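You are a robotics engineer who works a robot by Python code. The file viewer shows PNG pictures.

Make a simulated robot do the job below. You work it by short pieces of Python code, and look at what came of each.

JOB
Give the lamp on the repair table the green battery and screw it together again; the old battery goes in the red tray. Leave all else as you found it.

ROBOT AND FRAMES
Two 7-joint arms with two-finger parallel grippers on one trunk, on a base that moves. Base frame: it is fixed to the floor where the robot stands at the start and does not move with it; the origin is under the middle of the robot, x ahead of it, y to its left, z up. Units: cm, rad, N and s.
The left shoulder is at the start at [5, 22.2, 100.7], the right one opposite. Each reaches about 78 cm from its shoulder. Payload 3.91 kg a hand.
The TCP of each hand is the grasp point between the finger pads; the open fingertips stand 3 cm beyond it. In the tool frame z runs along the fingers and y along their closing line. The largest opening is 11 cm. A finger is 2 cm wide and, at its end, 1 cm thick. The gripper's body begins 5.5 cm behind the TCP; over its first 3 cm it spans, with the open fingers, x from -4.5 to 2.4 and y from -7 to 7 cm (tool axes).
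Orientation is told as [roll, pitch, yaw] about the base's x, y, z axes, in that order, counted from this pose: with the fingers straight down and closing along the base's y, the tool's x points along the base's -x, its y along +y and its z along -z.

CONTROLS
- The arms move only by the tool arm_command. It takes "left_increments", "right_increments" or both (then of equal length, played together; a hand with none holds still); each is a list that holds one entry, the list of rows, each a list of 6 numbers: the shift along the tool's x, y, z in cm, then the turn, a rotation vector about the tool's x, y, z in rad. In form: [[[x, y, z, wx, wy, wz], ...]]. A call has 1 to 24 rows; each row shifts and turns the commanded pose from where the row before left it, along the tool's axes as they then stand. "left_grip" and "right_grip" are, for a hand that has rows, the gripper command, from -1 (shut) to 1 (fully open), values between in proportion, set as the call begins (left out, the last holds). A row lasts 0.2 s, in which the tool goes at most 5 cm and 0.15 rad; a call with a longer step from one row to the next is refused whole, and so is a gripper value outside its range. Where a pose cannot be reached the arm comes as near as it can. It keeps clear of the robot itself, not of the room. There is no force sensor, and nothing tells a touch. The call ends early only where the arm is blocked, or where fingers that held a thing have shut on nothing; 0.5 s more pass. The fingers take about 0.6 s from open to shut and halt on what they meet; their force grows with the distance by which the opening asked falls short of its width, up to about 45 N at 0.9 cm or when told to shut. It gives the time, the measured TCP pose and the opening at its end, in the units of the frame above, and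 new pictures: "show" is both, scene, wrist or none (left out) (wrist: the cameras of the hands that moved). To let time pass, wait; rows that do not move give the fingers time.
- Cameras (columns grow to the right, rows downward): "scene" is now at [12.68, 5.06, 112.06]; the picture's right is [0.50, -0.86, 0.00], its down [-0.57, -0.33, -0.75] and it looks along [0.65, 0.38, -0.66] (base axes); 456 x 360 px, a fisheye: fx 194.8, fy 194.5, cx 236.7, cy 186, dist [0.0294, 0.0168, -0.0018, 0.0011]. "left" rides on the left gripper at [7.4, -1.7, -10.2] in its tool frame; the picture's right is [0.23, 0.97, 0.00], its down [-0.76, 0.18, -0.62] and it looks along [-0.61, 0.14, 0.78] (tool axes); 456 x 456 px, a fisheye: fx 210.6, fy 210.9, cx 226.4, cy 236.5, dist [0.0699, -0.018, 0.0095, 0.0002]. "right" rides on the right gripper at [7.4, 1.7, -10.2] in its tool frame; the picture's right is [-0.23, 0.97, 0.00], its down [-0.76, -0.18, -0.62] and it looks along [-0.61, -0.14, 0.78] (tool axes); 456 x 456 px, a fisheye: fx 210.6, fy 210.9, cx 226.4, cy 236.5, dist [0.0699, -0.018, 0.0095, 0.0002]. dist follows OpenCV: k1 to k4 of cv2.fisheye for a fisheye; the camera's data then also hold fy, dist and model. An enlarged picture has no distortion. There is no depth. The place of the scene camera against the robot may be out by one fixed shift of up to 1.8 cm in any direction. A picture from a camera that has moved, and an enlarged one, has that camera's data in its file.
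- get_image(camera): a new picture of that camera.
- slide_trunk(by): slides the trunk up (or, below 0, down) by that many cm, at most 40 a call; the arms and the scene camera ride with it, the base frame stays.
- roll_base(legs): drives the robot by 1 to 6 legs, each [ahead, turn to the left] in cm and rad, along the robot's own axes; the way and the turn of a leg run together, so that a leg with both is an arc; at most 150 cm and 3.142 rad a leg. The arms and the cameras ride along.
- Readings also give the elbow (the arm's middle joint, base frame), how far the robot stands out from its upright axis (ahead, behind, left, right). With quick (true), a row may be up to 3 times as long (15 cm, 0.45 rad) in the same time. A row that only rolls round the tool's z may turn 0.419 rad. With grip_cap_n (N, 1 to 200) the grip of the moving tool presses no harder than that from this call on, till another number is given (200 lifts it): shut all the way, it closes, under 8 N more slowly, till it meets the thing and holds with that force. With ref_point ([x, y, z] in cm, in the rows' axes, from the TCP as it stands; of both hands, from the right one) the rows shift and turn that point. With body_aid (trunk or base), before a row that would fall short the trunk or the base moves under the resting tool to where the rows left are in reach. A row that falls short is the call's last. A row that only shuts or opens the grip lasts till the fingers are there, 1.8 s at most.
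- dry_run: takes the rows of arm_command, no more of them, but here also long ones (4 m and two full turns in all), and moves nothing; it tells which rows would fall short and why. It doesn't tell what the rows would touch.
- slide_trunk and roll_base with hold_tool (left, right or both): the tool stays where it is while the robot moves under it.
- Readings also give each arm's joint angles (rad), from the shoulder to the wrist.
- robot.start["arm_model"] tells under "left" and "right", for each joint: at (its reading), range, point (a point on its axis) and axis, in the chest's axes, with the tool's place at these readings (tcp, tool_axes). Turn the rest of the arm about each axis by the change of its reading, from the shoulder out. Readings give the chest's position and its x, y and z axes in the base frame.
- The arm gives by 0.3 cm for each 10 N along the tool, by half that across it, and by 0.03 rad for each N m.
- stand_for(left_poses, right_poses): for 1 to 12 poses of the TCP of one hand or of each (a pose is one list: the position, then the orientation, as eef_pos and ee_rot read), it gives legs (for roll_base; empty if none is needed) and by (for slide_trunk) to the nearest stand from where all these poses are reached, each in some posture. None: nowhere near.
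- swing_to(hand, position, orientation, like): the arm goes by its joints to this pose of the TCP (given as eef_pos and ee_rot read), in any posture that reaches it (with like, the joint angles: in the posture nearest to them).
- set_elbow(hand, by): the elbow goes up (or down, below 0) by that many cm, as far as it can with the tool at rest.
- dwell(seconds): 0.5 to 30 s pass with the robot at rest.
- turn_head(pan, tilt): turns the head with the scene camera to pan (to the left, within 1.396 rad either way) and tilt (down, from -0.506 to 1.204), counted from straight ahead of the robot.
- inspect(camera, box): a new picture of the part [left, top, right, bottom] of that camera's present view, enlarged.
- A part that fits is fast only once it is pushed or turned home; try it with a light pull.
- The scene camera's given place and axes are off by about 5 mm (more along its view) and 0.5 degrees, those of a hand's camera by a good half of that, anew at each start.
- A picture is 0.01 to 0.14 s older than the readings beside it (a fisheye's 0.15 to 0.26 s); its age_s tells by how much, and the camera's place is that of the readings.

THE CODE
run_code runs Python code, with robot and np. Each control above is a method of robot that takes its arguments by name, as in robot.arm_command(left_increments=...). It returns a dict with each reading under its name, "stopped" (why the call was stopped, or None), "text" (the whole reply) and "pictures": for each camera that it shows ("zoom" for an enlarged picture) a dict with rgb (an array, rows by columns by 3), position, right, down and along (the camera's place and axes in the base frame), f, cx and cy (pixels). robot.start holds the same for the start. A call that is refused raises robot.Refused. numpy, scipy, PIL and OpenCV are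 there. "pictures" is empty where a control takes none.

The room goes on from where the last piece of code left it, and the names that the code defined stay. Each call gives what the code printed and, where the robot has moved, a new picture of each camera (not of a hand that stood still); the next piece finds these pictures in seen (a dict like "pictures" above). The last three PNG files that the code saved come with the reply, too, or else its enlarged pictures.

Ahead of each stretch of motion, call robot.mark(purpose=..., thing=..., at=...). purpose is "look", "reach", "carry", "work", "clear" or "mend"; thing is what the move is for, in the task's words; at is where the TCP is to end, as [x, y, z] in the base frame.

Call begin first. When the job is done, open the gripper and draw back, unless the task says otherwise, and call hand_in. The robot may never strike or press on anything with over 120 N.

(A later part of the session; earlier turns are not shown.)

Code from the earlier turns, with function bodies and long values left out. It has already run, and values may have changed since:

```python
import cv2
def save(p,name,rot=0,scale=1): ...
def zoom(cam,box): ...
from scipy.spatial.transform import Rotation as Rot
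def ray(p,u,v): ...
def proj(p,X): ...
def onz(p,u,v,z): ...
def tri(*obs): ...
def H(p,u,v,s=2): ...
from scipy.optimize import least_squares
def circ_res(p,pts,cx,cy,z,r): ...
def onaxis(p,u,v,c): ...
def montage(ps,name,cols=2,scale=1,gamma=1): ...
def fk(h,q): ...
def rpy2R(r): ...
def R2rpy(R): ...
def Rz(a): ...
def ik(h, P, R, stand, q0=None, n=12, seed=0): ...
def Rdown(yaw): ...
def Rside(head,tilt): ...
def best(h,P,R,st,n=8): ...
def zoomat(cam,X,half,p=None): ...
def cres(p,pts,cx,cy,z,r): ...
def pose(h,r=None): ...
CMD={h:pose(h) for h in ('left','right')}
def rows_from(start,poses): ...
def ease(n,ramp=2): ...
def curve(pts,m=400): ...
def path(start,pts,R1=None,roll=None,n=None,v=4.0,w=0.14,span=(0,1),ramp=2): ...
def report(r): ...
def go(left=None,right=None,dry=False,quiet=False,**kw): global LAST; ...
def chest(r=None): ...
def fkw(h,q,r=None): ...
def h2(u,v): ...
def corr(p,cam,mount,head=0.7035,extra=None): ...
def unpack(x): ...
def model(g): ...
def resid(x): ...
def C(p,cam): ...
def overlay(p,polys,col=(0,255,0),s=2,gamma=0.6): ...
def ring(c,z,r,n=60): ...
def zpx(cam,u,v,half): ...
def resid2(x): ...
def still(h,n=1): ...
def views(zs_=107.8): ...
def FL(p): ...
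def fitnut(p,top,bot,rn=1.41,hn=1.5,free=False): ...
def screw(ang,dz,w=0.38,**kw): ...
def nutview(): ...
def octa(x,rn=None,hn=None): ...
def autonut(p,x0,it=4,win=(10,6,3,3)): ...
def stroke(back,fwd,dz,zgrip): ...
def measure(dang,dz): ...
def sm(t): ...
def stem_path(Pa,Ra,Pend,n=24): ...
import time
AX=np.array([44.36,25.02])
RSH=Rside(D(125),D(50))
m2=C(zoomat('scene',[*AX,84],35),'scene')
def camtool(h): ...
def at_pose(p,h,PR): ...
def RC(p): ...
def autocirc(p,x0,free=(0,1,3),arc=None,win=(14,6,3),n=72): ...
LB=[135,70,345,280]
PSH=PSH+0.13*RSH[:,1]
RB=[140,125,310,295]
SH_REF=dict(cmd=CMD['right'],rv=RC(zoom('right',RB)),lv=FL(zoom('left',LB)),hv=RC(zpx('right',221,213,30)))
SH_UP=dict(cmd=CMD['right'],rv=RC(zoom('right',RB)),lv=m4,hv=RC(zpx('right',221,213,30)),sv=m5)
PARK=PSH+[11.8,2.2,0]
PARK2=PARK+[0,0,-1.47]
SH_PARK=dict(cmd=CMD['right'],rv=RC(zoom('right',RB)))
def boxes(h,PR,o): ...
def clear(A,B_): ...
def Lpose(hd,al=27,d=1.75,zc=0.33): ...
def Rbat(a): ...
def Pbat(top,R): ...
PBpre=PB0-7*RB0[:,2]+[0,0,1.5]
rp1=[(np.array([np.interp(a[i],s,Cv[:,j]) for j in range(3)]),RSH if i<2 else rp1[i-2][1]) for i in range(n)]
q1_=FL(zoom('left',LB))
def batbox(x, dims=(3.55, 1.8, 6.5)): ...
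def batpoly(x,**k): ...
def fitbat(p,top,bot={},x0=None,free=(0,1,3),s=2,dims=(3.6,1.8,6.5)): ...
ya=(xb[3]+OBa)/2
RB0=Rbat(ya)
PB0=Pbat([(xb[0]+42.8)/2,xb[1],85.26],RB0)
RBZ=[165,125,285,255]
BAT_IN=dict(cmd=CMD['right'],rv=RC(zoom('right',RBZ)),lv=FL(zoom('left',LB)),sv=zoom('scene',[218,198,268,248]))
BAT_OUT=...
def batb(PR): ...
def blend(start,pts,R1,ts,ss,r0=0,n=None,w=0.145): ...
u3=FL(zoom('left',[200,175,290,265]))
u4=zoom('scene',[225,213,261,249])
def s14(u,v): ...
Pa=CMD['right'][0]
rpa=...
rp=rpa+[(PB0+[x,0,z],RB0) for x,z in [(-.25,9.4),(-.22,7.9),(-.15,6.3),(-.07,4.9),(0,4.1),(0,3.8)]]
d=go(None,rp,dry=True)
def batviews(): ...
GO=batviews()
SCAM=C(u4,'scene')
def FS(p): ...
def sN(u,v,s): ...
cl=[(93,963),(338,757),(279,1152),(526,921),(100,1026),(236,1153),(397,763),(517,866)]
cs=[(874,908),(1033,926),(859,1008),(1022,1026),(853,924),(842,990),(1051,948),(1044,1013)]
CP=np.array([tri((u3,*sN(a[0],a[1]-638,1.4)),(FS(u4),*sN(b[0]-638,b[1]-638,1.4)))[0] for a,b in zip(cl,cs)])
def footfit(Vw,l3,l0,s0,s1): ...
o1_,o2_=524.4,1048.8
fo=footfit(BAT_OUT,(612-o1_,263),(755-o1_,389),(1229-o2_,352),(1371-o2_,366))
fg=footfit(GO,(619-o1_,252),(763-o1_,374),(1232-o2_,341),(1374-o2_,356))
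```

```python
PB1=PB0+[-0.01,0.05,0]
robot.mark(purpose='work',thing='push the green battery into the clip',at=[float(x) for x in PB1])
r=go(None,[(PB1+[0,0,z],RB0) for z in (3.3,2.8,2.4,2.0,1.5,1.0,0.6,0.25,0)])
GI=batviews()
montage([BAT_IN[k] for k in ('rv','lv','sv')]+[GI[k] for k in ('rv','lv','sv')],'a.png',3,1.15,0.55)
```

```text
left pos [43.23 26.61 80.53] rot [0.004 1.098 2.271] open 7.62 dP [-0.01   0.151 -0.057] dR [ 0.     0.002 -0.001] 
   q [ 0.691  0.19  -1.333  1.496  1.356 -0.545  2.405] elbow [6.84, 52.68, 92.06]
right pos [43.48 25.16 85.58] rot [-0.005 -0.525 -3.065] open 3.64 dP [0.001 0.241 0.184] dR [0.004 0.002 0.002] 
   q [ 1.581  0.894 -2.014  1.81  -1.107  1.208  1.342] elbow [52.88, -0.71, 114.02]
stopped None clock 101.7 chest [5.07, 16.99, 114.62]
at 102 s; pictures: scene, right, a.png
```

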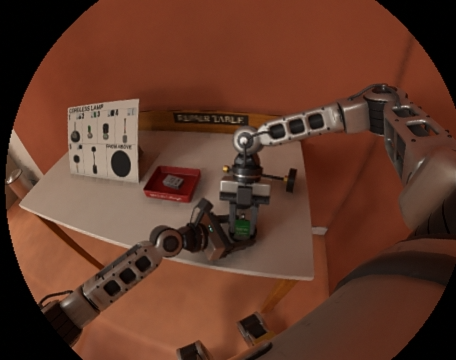

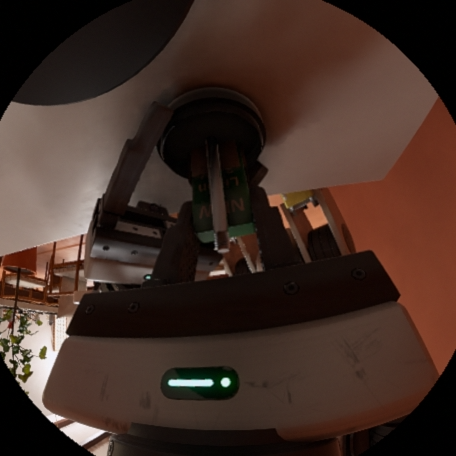

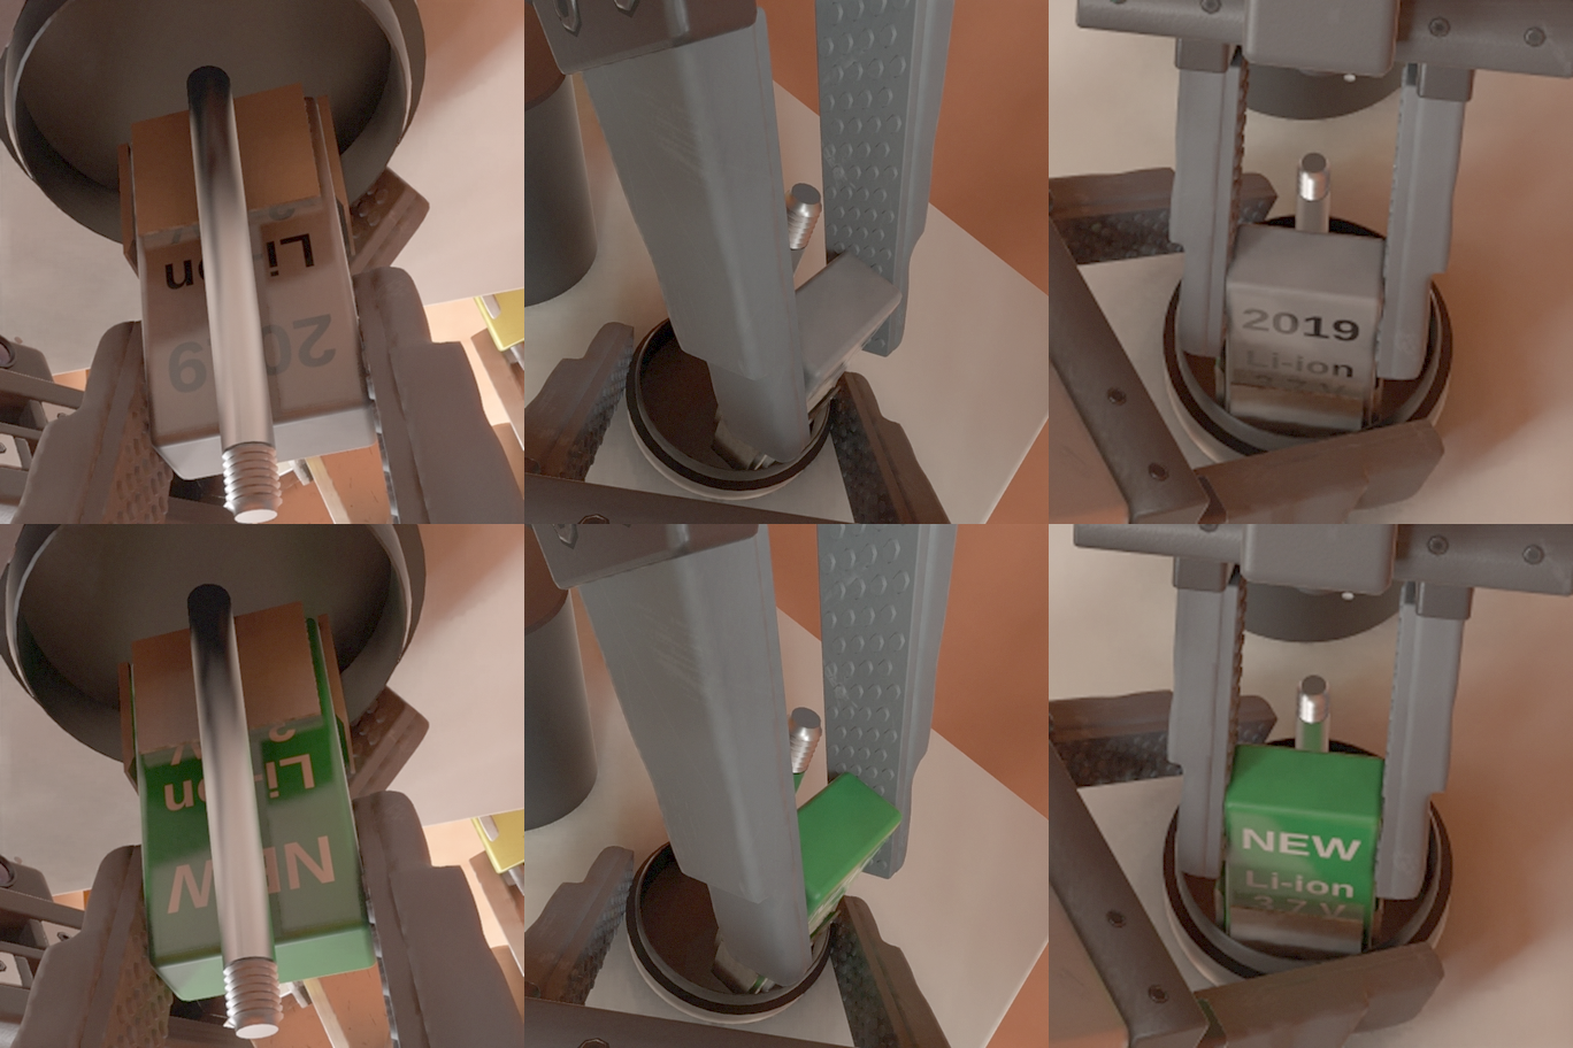

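```python
TB=[255,135,315,195]
def topview(): return FL(zoom('left',TB))
def reproj(src,dst):
    # warp an enlarged picture into another one of the same camera
    k=dst['f']/src['f'];M=np.array([[k,0,dst['cx']-k*src['cx']],[0,k,dst['cy']-k*src['cy']]])
    return cv2.warpAffine(np.asarray(src['rgb']),M,dst['rgb'].shape[1::-1],flags=cv2.INTER_CUBIC)
tv0=topview()
r=go(None,[(PB1+[0,0,z],RB0) for z in (-0.25,-0.45,-0.6,-0.6)])
tv1=topview();GP=batviews()
montage([reproj(BAT_IN['lv'],tv0),tv0,tv1,BAT_IN['rv'],GI['rv'],GP['rv']],'a.png',3,1.15,0.55)
```

```text
left pos [43.23 26.61 80.53] rot [0.002 1.098 2.271] open 7.62 dP [-0.01   0.151 -0.057] dR [0.001 0.002 0.   ] 
   q [ 0.691  0.188 -1.333  1.492  1.36  -0.545  2.402] elbow [6.96, 52.27, 91.6]
right pos [43.53 24.96 85.47] rot [-0.007 -0.527 -3.065] open 3.64 dP [0.051 0.041 0.674] dR [0.006 0.004 0.001] 
   q [ 1.576  0.894 -2.012  1.805 -1.105  1.208  1.337] elbow [52.97, -0.54, 114.07]
stopped None clock 102.6 chest [5.13, 16.97, 114.67]
at 103 s; pictures: scene, a.png
```

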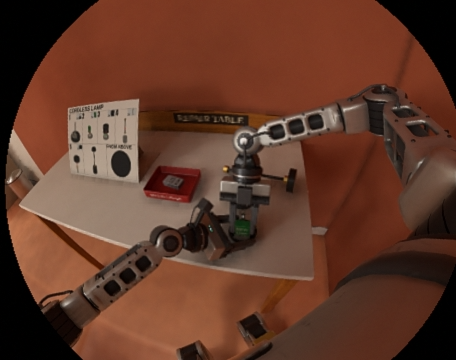

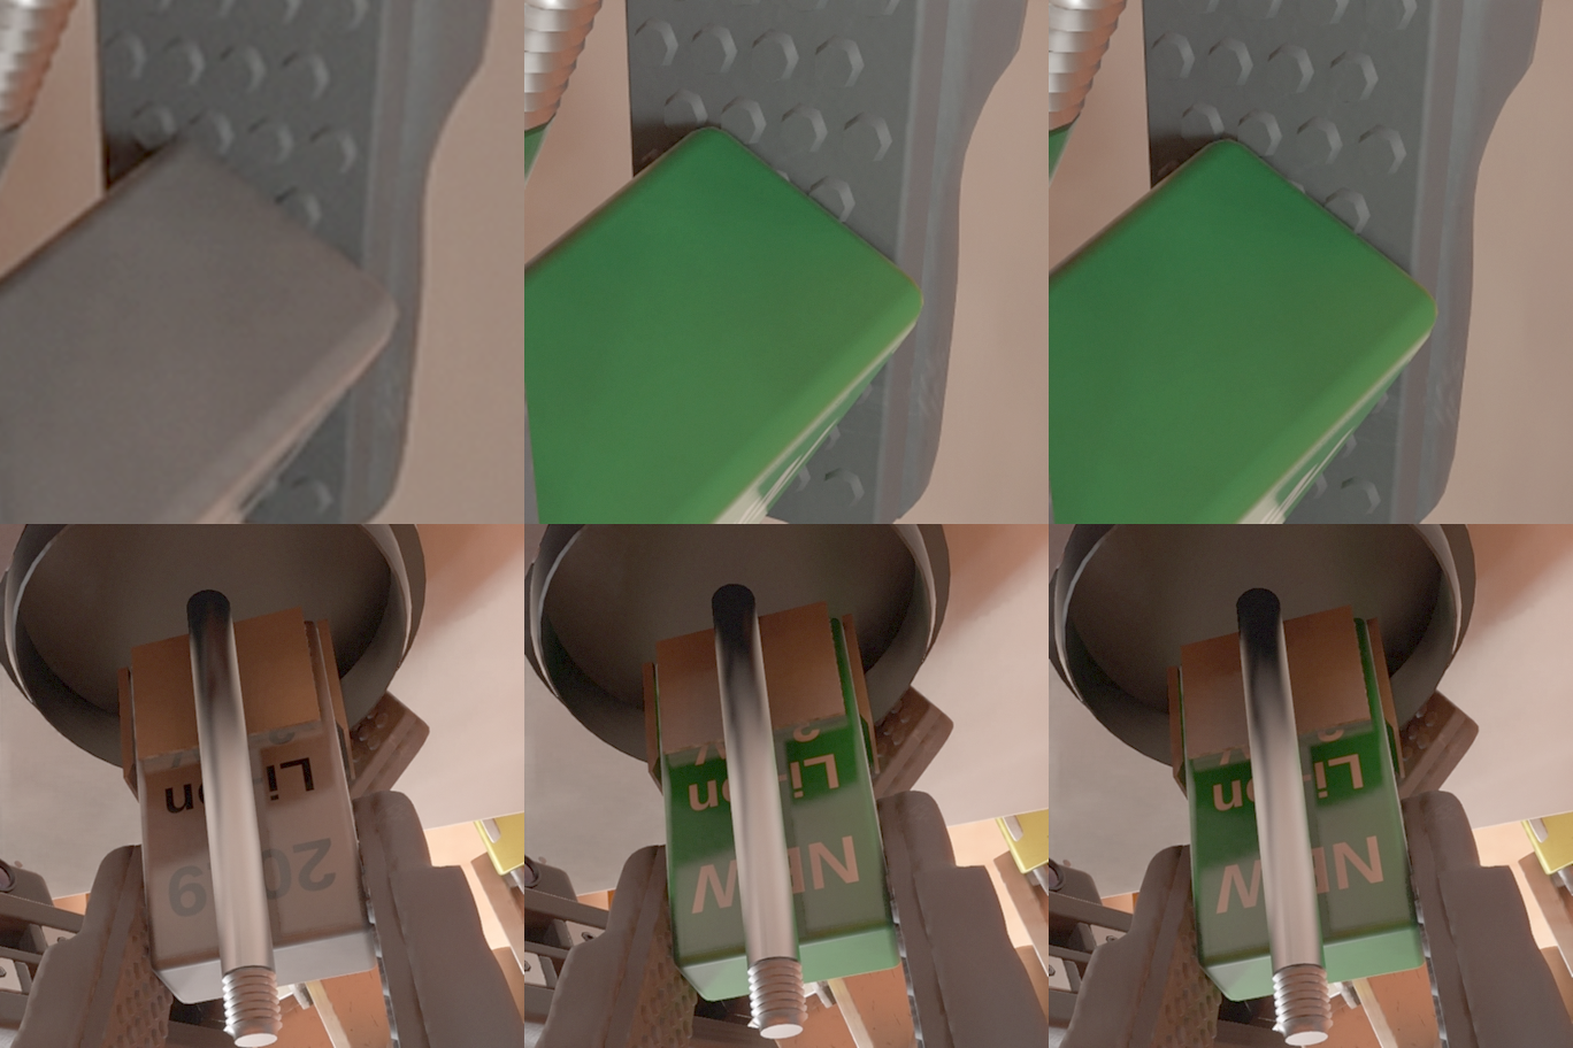

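```python
r=go(None,[(PB1+[0,0,z],RB0) for z in (-0.25,0.0,0.08,0.08)])
tv2=topview();GQ=batviews()
montage([tv1,tv2,GP['rv'],GQ['rv']],'a.png',2,1.15,0.55)
```

```text
left pos [43.23 26.61 80.53] rot [0.004 1.097 2.273] open 7.62 dP [-0.01   0.151 -0.057] dR [0.001 0.003 0.001] 
   q [ 0.693  0.19  -1.333  1.496  1.356 -0.545  2.407] elbow [6.91, 52.54, 92.1]
right pos [43.4  25.06 85.6 ] rot [-0.005 -0.525 -3.066] open 3.64 dP [-0.079  0.141  0.124] dR [0.004 0.002 0.001] 
   q [ 1.58   0.895 -2.011  1.81  -1.108  1.208  1.344] elbow [52.97, -0.54, 114.07]
stopped None clock 103.5 chest [5.0, 16.96, 114.62]
at 104 s; pictures: scene, a.png
```

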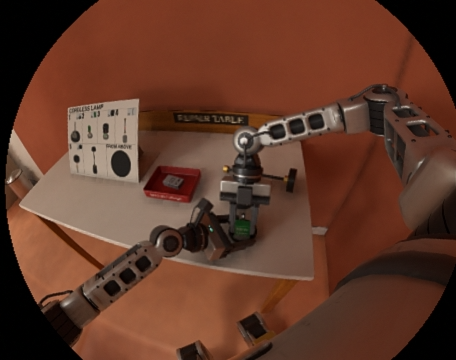

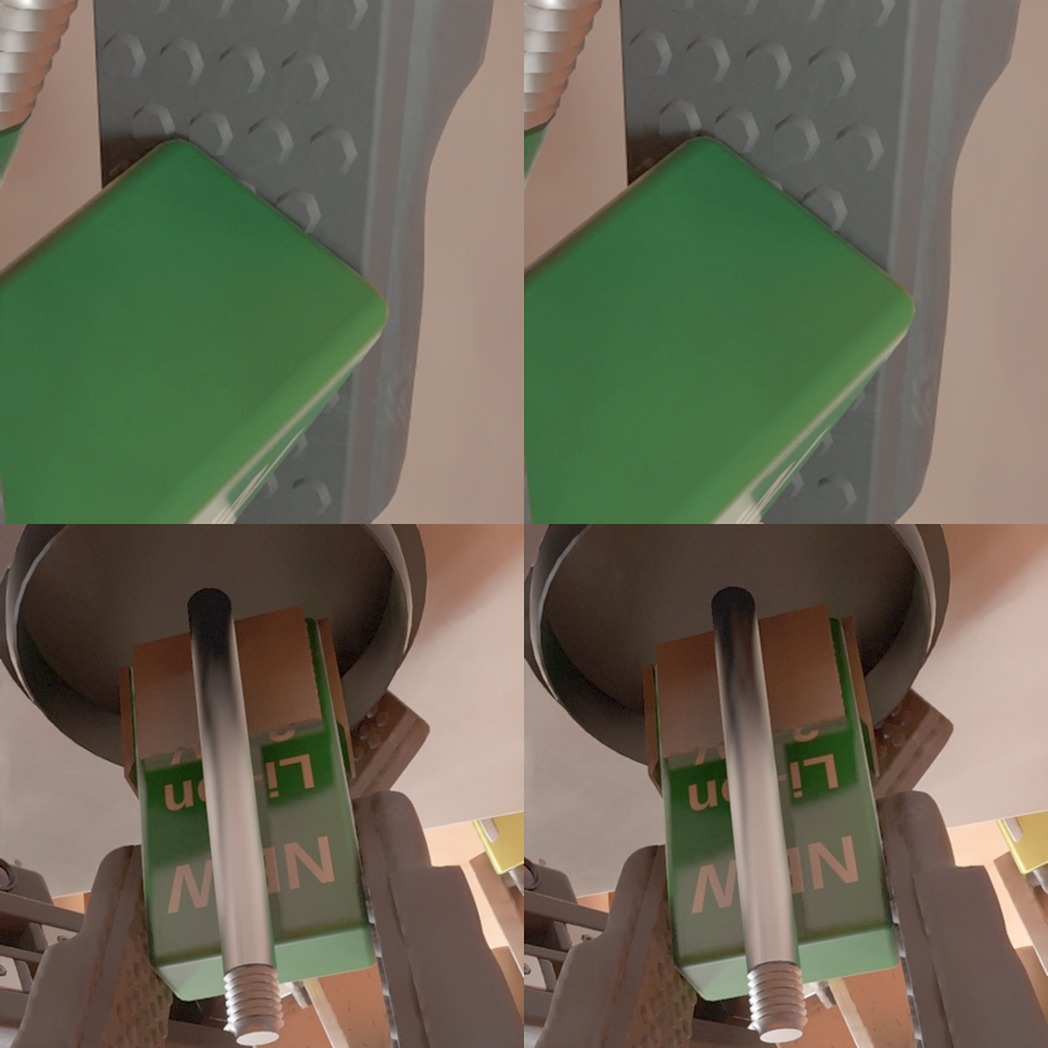

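```python
robot.mark(purpose='clear',thing='green battery',at=[float(x) for x in PBpre])
r=go(None,[(PB1+[0,0,-0.08],RB0)]*3+path((PB1,RB0),[PB1-2*RB0[:,2],PBpre],rp1[-1][1],v=2.4),right_grip=-0.1,quiet=True)
x1=FL(zoom('left',LB))
back=rp1[-2::-1]+[SH_PARK['cmd']]
d=go(None,back,dry=True);assert 'every row' in d['text']
robot.mark(purpose='reach',thing='lamp shell',at=[float(x) for x in PARK2])
r=go(None,back,right_grip=0.85)
x2=RC(zoom('right',RB));print(autocirc(x2,[56.35,27.3,84.5,3.8]),'was 56.397 27.298')
montage([q1_,x1,SH_PARK['rv'],x2],'a.png',2,1.3,0.55)
```

```text
19 rows: every row is in reach
left pos [43.23 26.61 80.53] rot [0.004 1.097 2.271] open 7.62 dP [-0.01   0.151 -0.057] dR [ 0.001  0.003 -0.001] 
   q [ 0.691  0.19  -1.333  1.494  1.358 -0.545  2.403] elbow [7.18, 52.32, 92.34]
right pos [56.94 26.66 84.09] rot [-0.005  0.706 -0.965] open 10.09 dP [0.12  0.155 0.011] dR [ 0.004  0.008 -0.002] 
   q [ 1.241  1.094 -1.651  1.494 -0.937  0.948 -1.428] elbow [51.02, -6.47, 109.54]
stopped None clock 109.9 chest [4.99, 16.96, 114.66]
(array([56.487, 27.309, 84.5  ,  3.677]), 0.006568023571312143) was 56.397 27.298
at 110 s; pictures: scene, right, a.png
```

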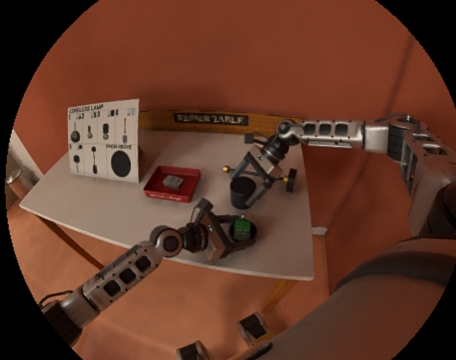

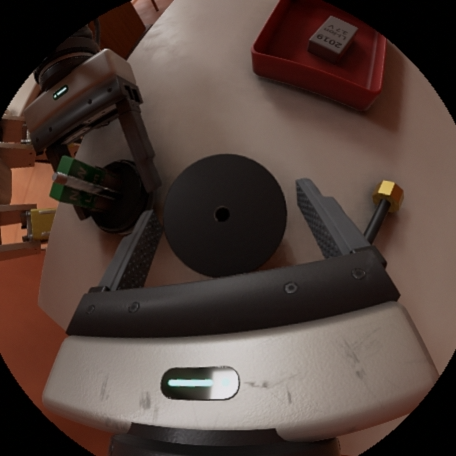

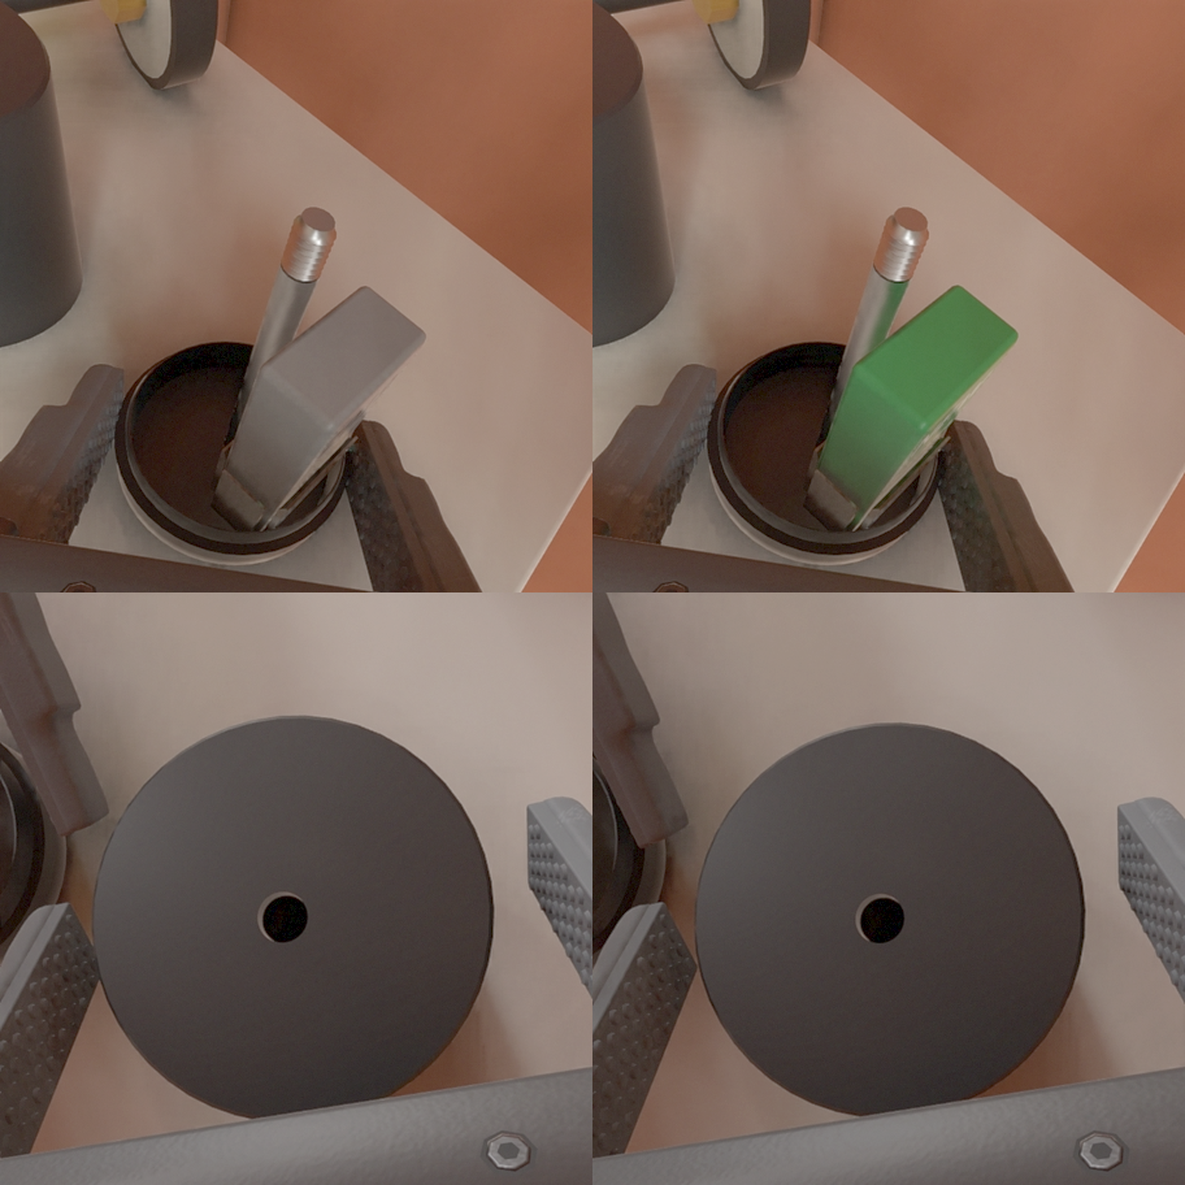

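```python
time.sleep(0.3)
x2=RC(zoom('right',RB));print(autocirc(x2,[56.35,27.3,84.5,3.8]),'was 56.397 27.298',x2['age_s'])
```

```text
(array([56.487, 27.309, 84.5  ,  3.677]), 0.006223270642469858) was 56.397 27.298 0.185
at 110 s; pictures: 294_zoom.png
```

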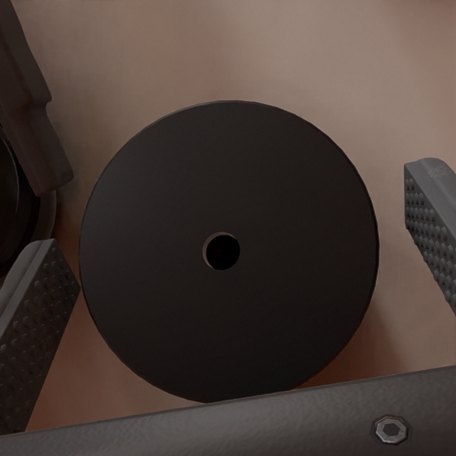

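```python
r=go(None,still('right'),right_grip=-1,grip_cap_n=30)
x3=RC(zoom('right',RB));print(autocirc(x3,[56.35,27.3,84.5,3.8]),'was 56.399 27.303 3.789')
```

```text
left pos [43.23 26.61 80.53] rot [0.004 1.097 2.271] open 7.62 dP [-0.01   0.151 -0.057] dR [ 0.001  0.003 -0.001] 
   q [ 0.691  0.188 -1.333  1.494  1.358 -0.545  2.403] elbow [7.18, 52.32, 92.34]
right pos [56.93 26.65 84.08] rot [-0.005  0.706 -0.965] open 7.61 dP [0.11  0.145 0.001] dR [ 0.004  0.008 -0.002] 
   q [ 1.241  1.094 -1.651  1.496 -0.937  0.946 -1.428] elbow [51.02, -6.47, 109.54]
stopped None clock 111.4 chest [4.99, 16.96, 114.66]
(array([56.4  , 27.269, 84.5  ,  3.818]), 0.0064053909991164115) was 56.399 27.303 3.789
at 111 s; pictures: scene, right, 296_zoom.png
```

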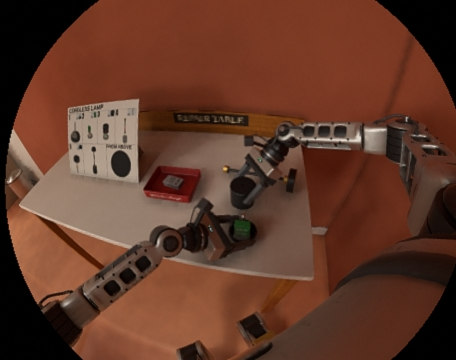

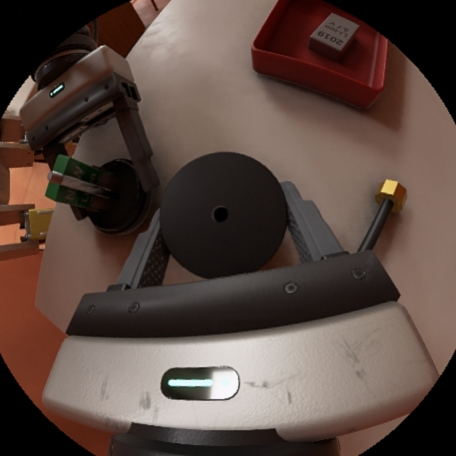

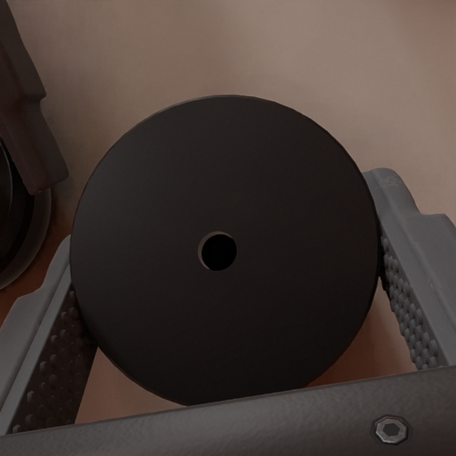

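```python
PSH1=PSH+[0,0.02,-0.08]
rpa=path(CMD['right'],[PARK+[0,0,4],PARK+[-1,0,11.5],PSH1+[0,0,11.5],PSH1+[0,0,9.3]],v=2.8)
rp=rpa+[(PSH1+[0,0,z],RSH) for z in (8.3,7.2,6.1,4.9,3.7,2.6,1.9,1.6,1.6)]
d=go(None,rp,dry=True);assert 'every row' in d['text']
robot.mark(purpose='carry',thing='lamp shell',at=[float(x) for x in PSH1])
r=go(still('left'),rp,left_grip=0.62)
y1=RC(zpx('right',221,213,30));y2=FL(zoom('left',LB));y3=zoomat('scene',[*AX,82],25)
print(autocirc(y2,[44.47,24.85,87.55,3.85]),'was 44.572 24.891 3.873')
montage([SH_UP['hv'],SH_UP['lv'],SH_UP['sv'],y1,y2,reproj(y3,SH_UP['sv'])],'a.png',3,1.15,0.5)
```

```text
20 rows: every row is in reach
left pos [43.24 26.61 80.56] rot [0.002 1.097 2.269] open 8.89 dP [-0.     0.151 -0.027] dR [ 0.001  0.002 -0.002] 
   q [ 0.693  0.19  -1.333  1.494  1.358 -0.545  2.405] elbow [7.18, 52.32, 92.34]
right pos [45.12 24.31 87.18] rot [-0.005  0.706 -0.965] open 7.61 dP [ 0.1   -0.015  0.111] dR [ 0.004  0.008 -0.002] 
   q [ 1.33   1.314 -1.775  2.061 -1.199  0.742 -1.049] elbow [48.53, -12.67, 112.02]
stopped None clock 115.5 chest [5.0, 16.96, 114.66]
(array([44.801, 24.464, 87.55 ,  4.093]), 0.011750938047569992) was 44.572 24.891 3.873
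at 116 s; pictures: scene, right, left, a.png
```

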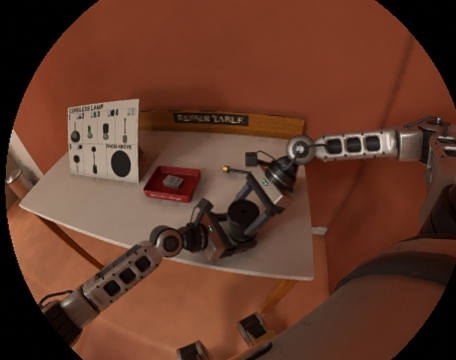

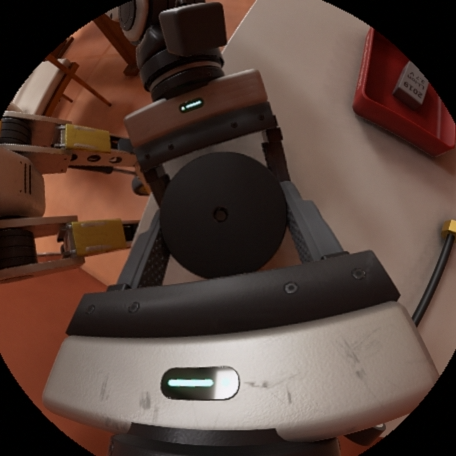

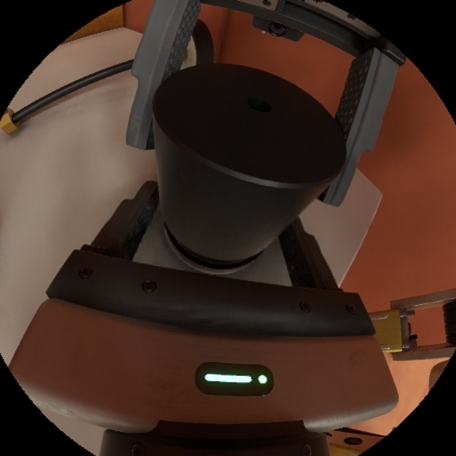

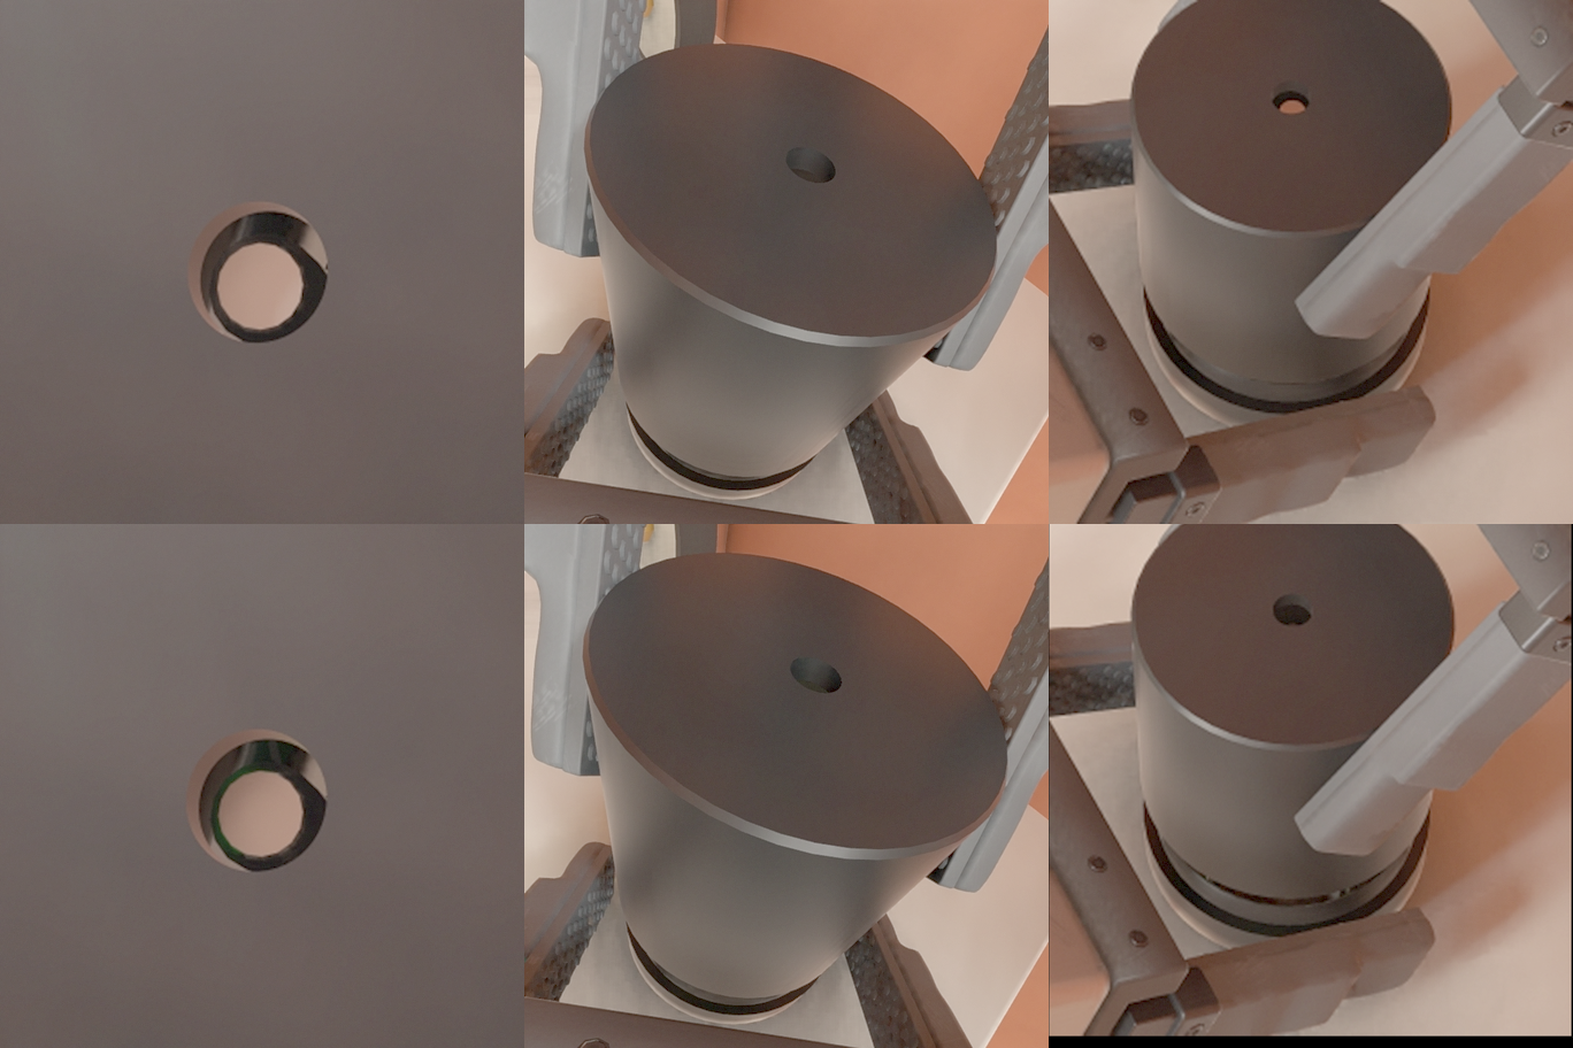

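```python
robot.mark(purpose='work',thing='seat the shell on the base',at=[float(x) for x in PSH1])
PSH2=PSH1+[-0.01,-0.04,0]
r=go(None,[(PSH2+[0,0,z],RSH) for z in (1.25,0.9,0.55,0.2,-0.1,-0.4,-0.4)])
y1=RC(zpx('right',221,213,30));y2=FL(zoom('left',LB));y3=zoomat('scene',[*AX,82],25)
print(autocirc(y2,[*AX,85.95,3.83]),'was 44.476 24.838 3.85')
montage([SH_REF['hv'],SH_REF['lv'],y3,y1,y2],'a.png',3,1.15,0.5)
```

```text
left pos [43.16 26.59 80.56] rot [-0.001  1.098  2.271] open 8.89 dP [-0.08   0.131 -0.027] dR [0.001 0.001 0.003] 
   q [ 0.691  0.188 -1.333  1.492  1.36  -0.545  2.402] elbow [6.71, 52.35, 91.8]
right pos [45.07 24.26 85.95] rot [-0.001  0.714 -0.962] open 7.61 dP [ 0.06  -0.025  0.881] dR [ 0.013  0.01  -0.001] 
   q [ 1.293  1.297 -1.778  2.033 -1.189  0.71  -1.091] elbow [48.39, -12.15, 111.48]
stopped None clock 117.0 chest [4.92, 17.03, 114.74]
(array([44.823, 24.517, 85.95 ,  4.178]), 0.011311679124300422) was 44.476 24.838 3.85
at 117 s; pictures: scene, right, a.png
```

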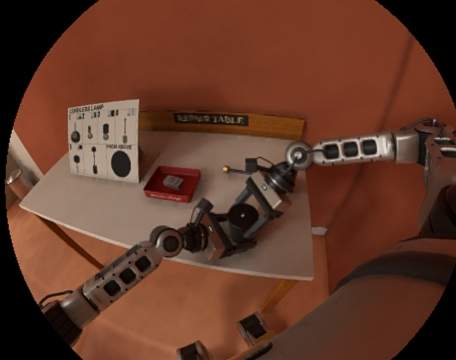

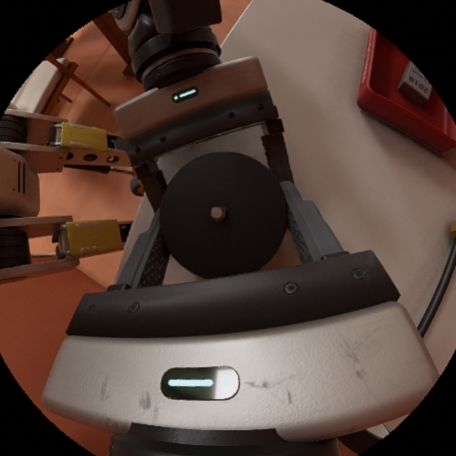

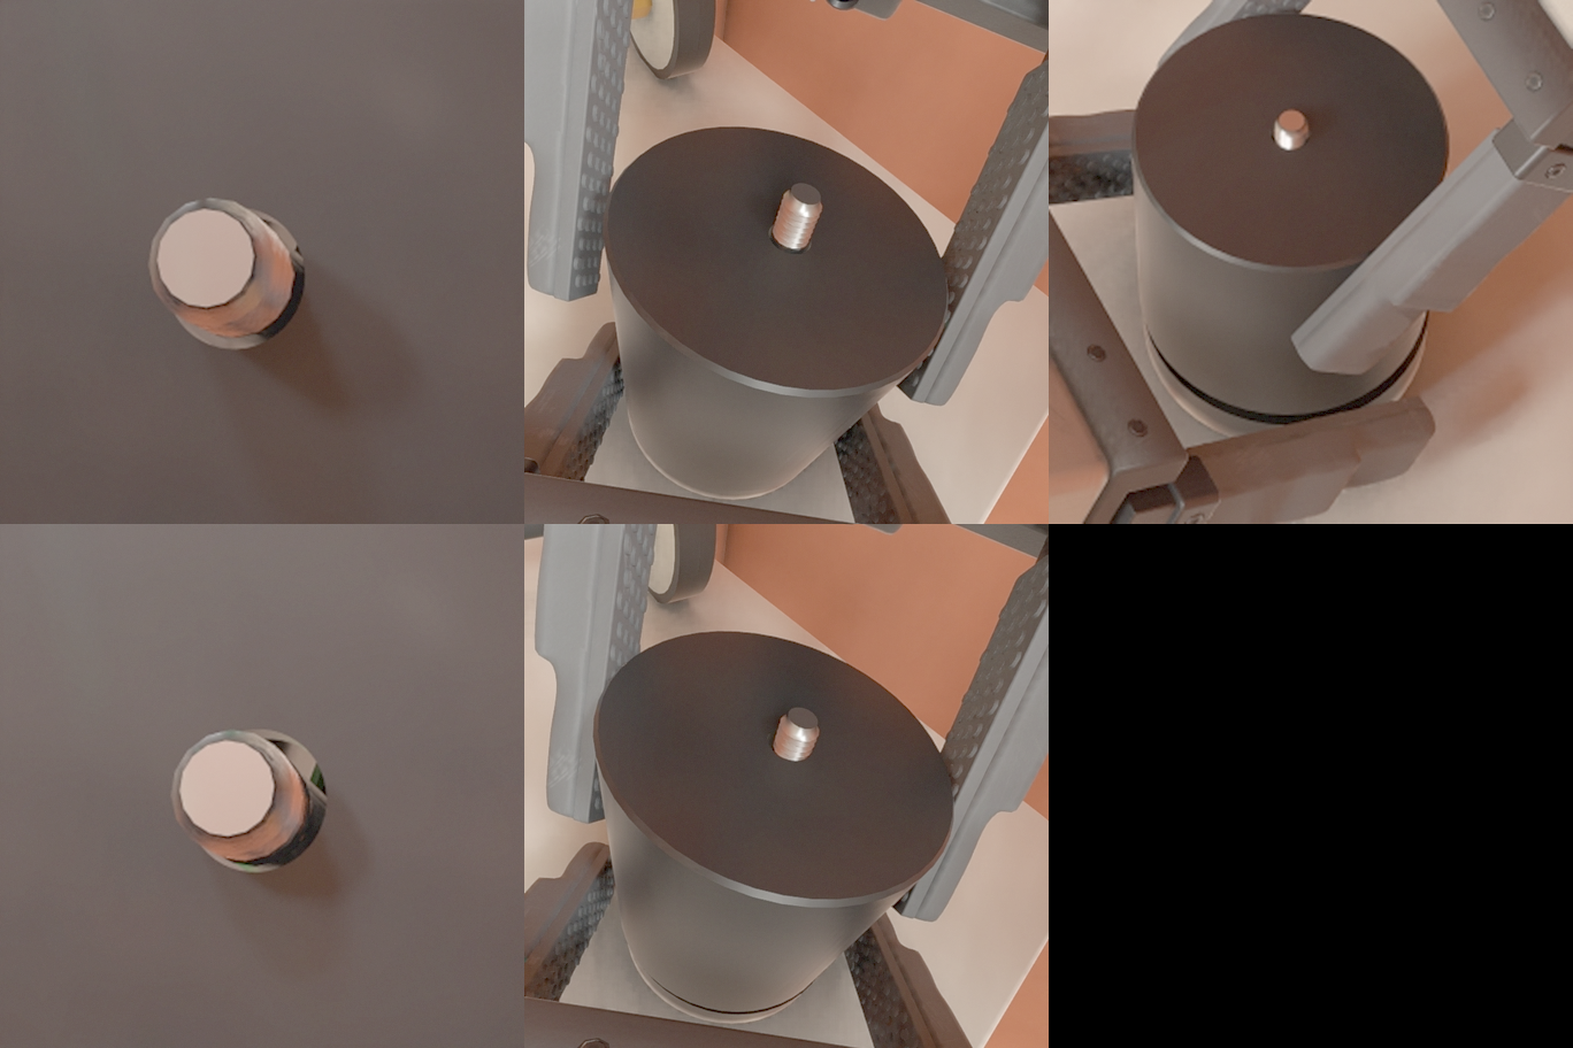

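```python
z1_=FL(zoom('left',[155,195,285,285]));z2_=FS(zoom('scene',[224,212,262,250]));z3_=FL(zoom('left',[232,108,272,148]))
print('top z fit',autocirc(y2,[44.5,24.85,86.4,3.85],free=(0,1,2)),'ref',autocirc(SH_REF['lv'],[44.5,24.85,85.95,3.85],free=(0,1,2)))
print('scene top',autocirc(FS(y3),[44.45,25.1,86.4,3.77],free=(0,1)),'ref',autocirc(FS(m2),[44.45,25.1,85.95,3.77],free=(0,1)))
montage([z1_],'a.png',1,2.5,0.5);montage([z2_],'b.png',1,2,0.5);montage([reproj(SH_REF['lv'],z3_),z3_],'c.png',2,1.3,0.5)
```

```text
top z fit (array([44.493, 25.074, 86.421,  3.85 ]), 0.010431477499584618) ref (array([44.477, 24.837, 85.95 ,  3.85 ]), 0.008873786182694188)
scene top (array([44.483, 25.229, 86.4  ,  3.77 ]), 0.04257797261231944) ref (array([44.412, 25.097, 85.95 ,  3.77 ]), 0.029988419723188775)
at 117 s; pictures: a.png, b.png, c.png
```

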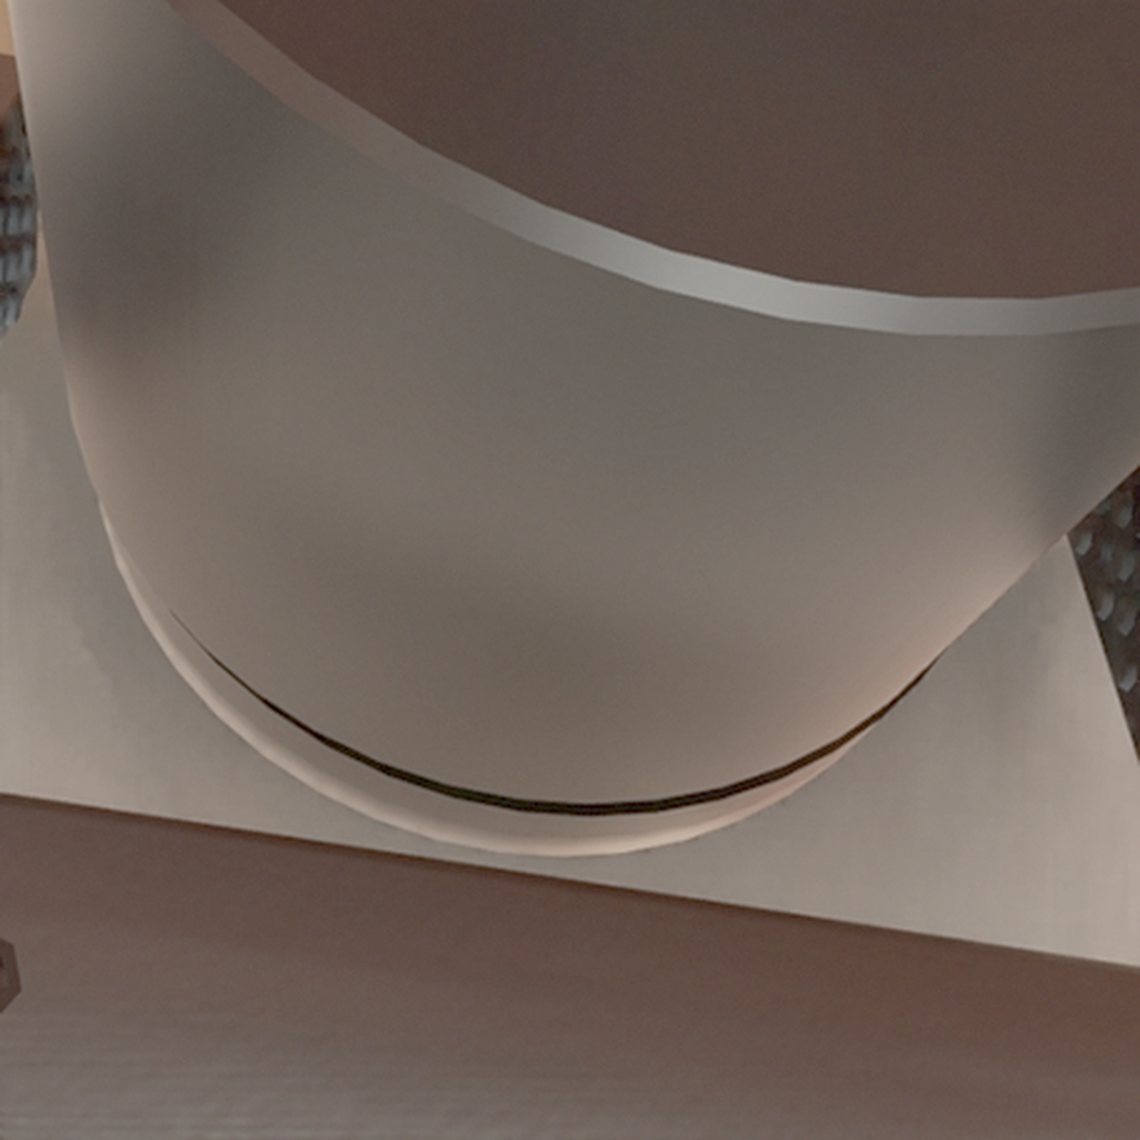

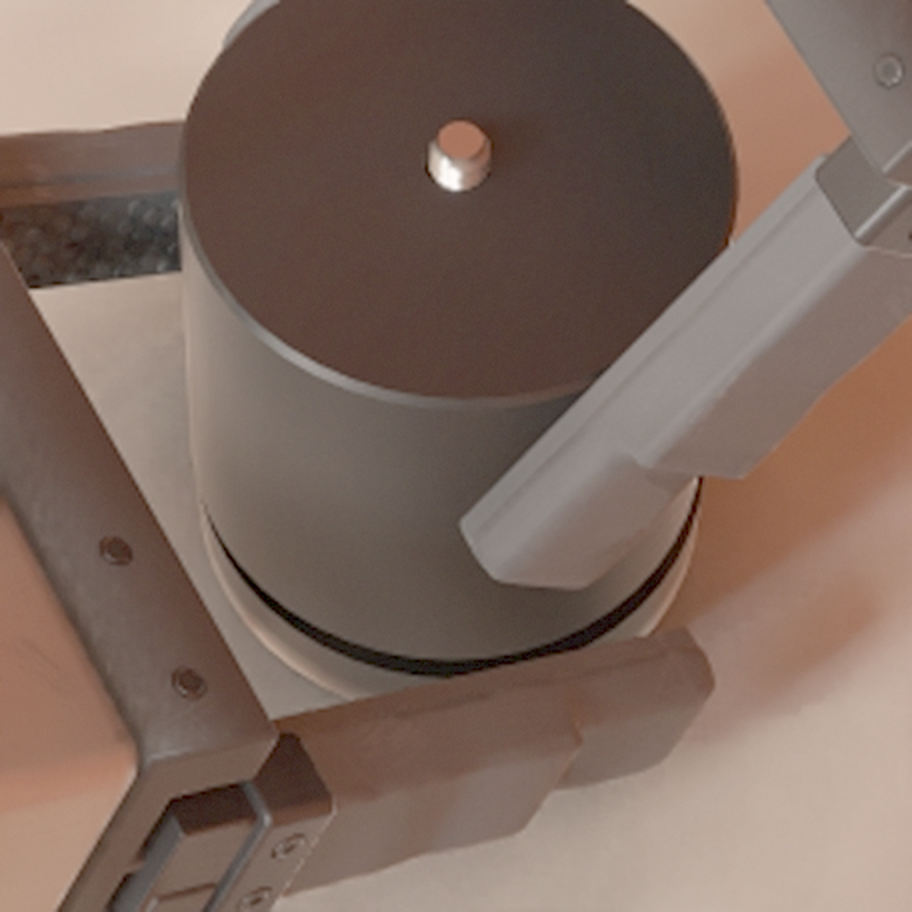

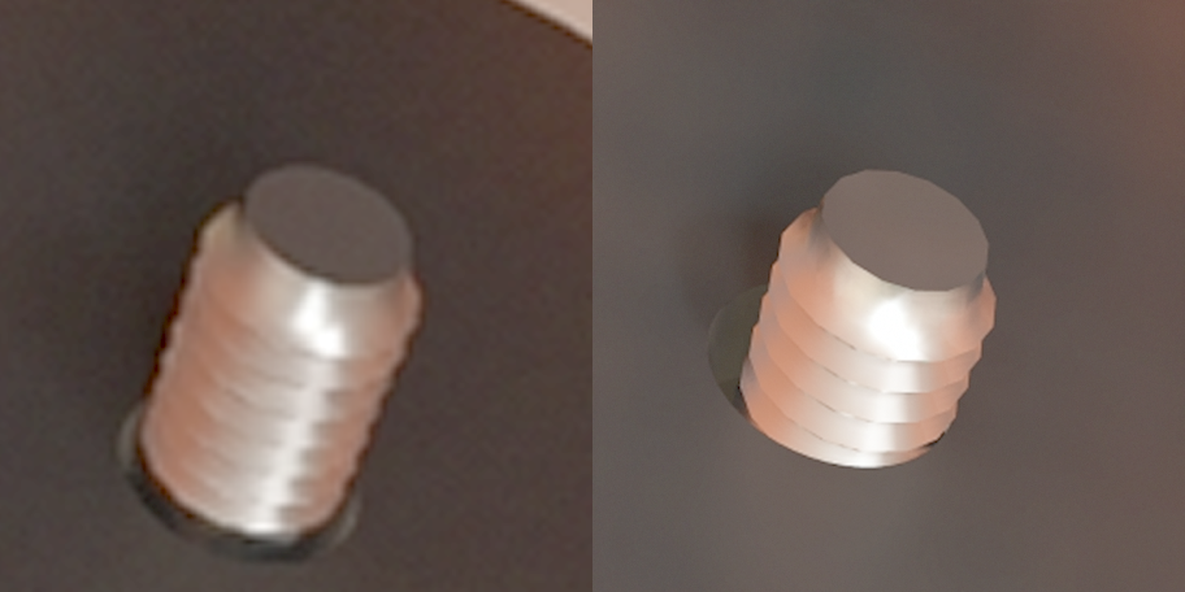

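```python
tipL=autocirc(z3_,[44.38,24.97,87.1,0.29],free=(0,1,3),win=(30,12,5,3));print('tip left',tipL)
refL=dict(z3_);refL['rgb']=reproj(SH_REF['lv'],z3_)
tipR=autocirc(refL,[44.38,24.97,87.1,0.29],free=(0,1,3),win=(30,12,5,3));print('tip left ref',tipR)
hr=[sN(*q,1.3) for q in [(135,405),(118,450),(135,500),(190,543),(260,561),(320,553),(355,515)]]
hn=[sN(q[0]-592.8,q[1],1.3) for q in [(762,287),(730,298),(708,340),(718,385),(750,425),(800,456),(860,468),(915,461),(945,440)]]
s=least_squares(lambda x:cres(refL,hr,tipR[0][0],tipR[0][1],*x),[85.95,0.47]);print('hole ref z,r',s.x,np.std(s.fun));rh=s.x[1];zh0=s.x[0]
s=least_squares(lambda x:cres(refL,hr,x[0],x[1],zh0,rh),[44.4,25]);print('hole ref xy',s.x-tipR[0][:2])
for dz in (0.3,0.35,0.4,0.45,0.5):
    s=least_squares(lambda x:cres(z3_,hn,x[0],x[1],zh0+dz,rh),[44.4,25]);print(dz,s.x-tipL[0][:2],np.std(s.fun))
for nm,p,dz in (('ref',at_pose(SH_REF['hv'],'right',(PSH,RSH)),0),('now',at_pose(y1,'right',(PSH+[0,0,0.33],Rot.from_rotvec([.009,.008,0]).as_matrix()@RSH)),0.42)):
    a=onz(p,*(sN(205,258,1.15) if nm=='ref' else sN(227,264,1.15)),87.1);b=onz(p,*(sN(235,280,1.15) if nm=='ref' else sN(257,277,1.15)),85.95+dz);print(nm,b-a)
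```

```text
tip left (array([44.413, 25.02 , 87.1  ,  0.302]), 0.0017707267294395368)
tip left ref (array([44.401, 24.947, 87.1  ,  0.302]), 0.0031170602781959156)
hole ref z,r [86.072  0.488] 0.009310385406804145
hole ref xy [0.007 0.005]
0.3 [ 0.152 -0.104] 0.00607893830524475
0.35 [ 0.117 -0.048] 0.0050956598520601705
0.4 [0.082 0.007] 0.00495720553857772
0.45 [0.047 0.062] 0.005759513828680753
0.5 [0.012 0.117] 0.007221854266087002
ref [-0.033 -0.007 -1.15 ]
now [ 0.046  0.04  -0.73 ]
at 117 s; pictures: none, as the robot has not moved
```

```python
PSH3=PSH2+[-0.09,0,0]
robot.mark(purpose='mend',thing='seat the shell on the base',at=[float(x) for x in PSH3])
r=go(None,[(PSH2+[0,0,0.3],RSH),(PSH2+[-0.03,0,0.65],RSH)]+[(PSH3+[0,0,z],RSH) for z in (0.65,0.5,0.3,0.1,-0.1,-0.25,-0.25)])
y1=RC(zpx('right',221,213,30));y2=FL(zoom('left',LB));y3=zoomat('scene',[*AX,82],25);z3_=FL(zoom('left',[232,108,272,148]))
print(autocirc(y2,[44.5,24.85,86.0,3.85],free=(0,1,2)),'was 44.476 24.838 85.95')
montage([SH_REF['hv'],SH_REF['lv'],y3,y1,y2,z3_],'a.png',3,1.15,0.5)
```

```text
left pos [43.15 26.59 80.57] rot [0.001 1.098 2.273] open 8.89 dP [-0.09   0.131 -0.017] dR [0.001 0.001 0.003] 
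   q [ 0.691  0.19  -1.333  1.497  1.356 -0.545  2.407] elbow [6.58, 52.65, 92.27]
right pos [45.03 24.28 85.4 ] rot [-0.002  0.706 -0.965] open 7.61 dP [ 0.11  -0.005  0.181] dR [ 0.006  0.006 -0.004] 
   q [ 1.285  1.293 -1.778  2.033 -1.206  0.709 -1.079] elbow [48.76, -12.19, 111.42]
stopped None clock 118.9 chest [5.05, 16.92, 114.71]
(array([44.54 , 24.846, 85.947,  3.85 ]), 0.013759403645339452) was 44.476 24.838 85.95
at 119 s; pictures: scene, right, a.png
```

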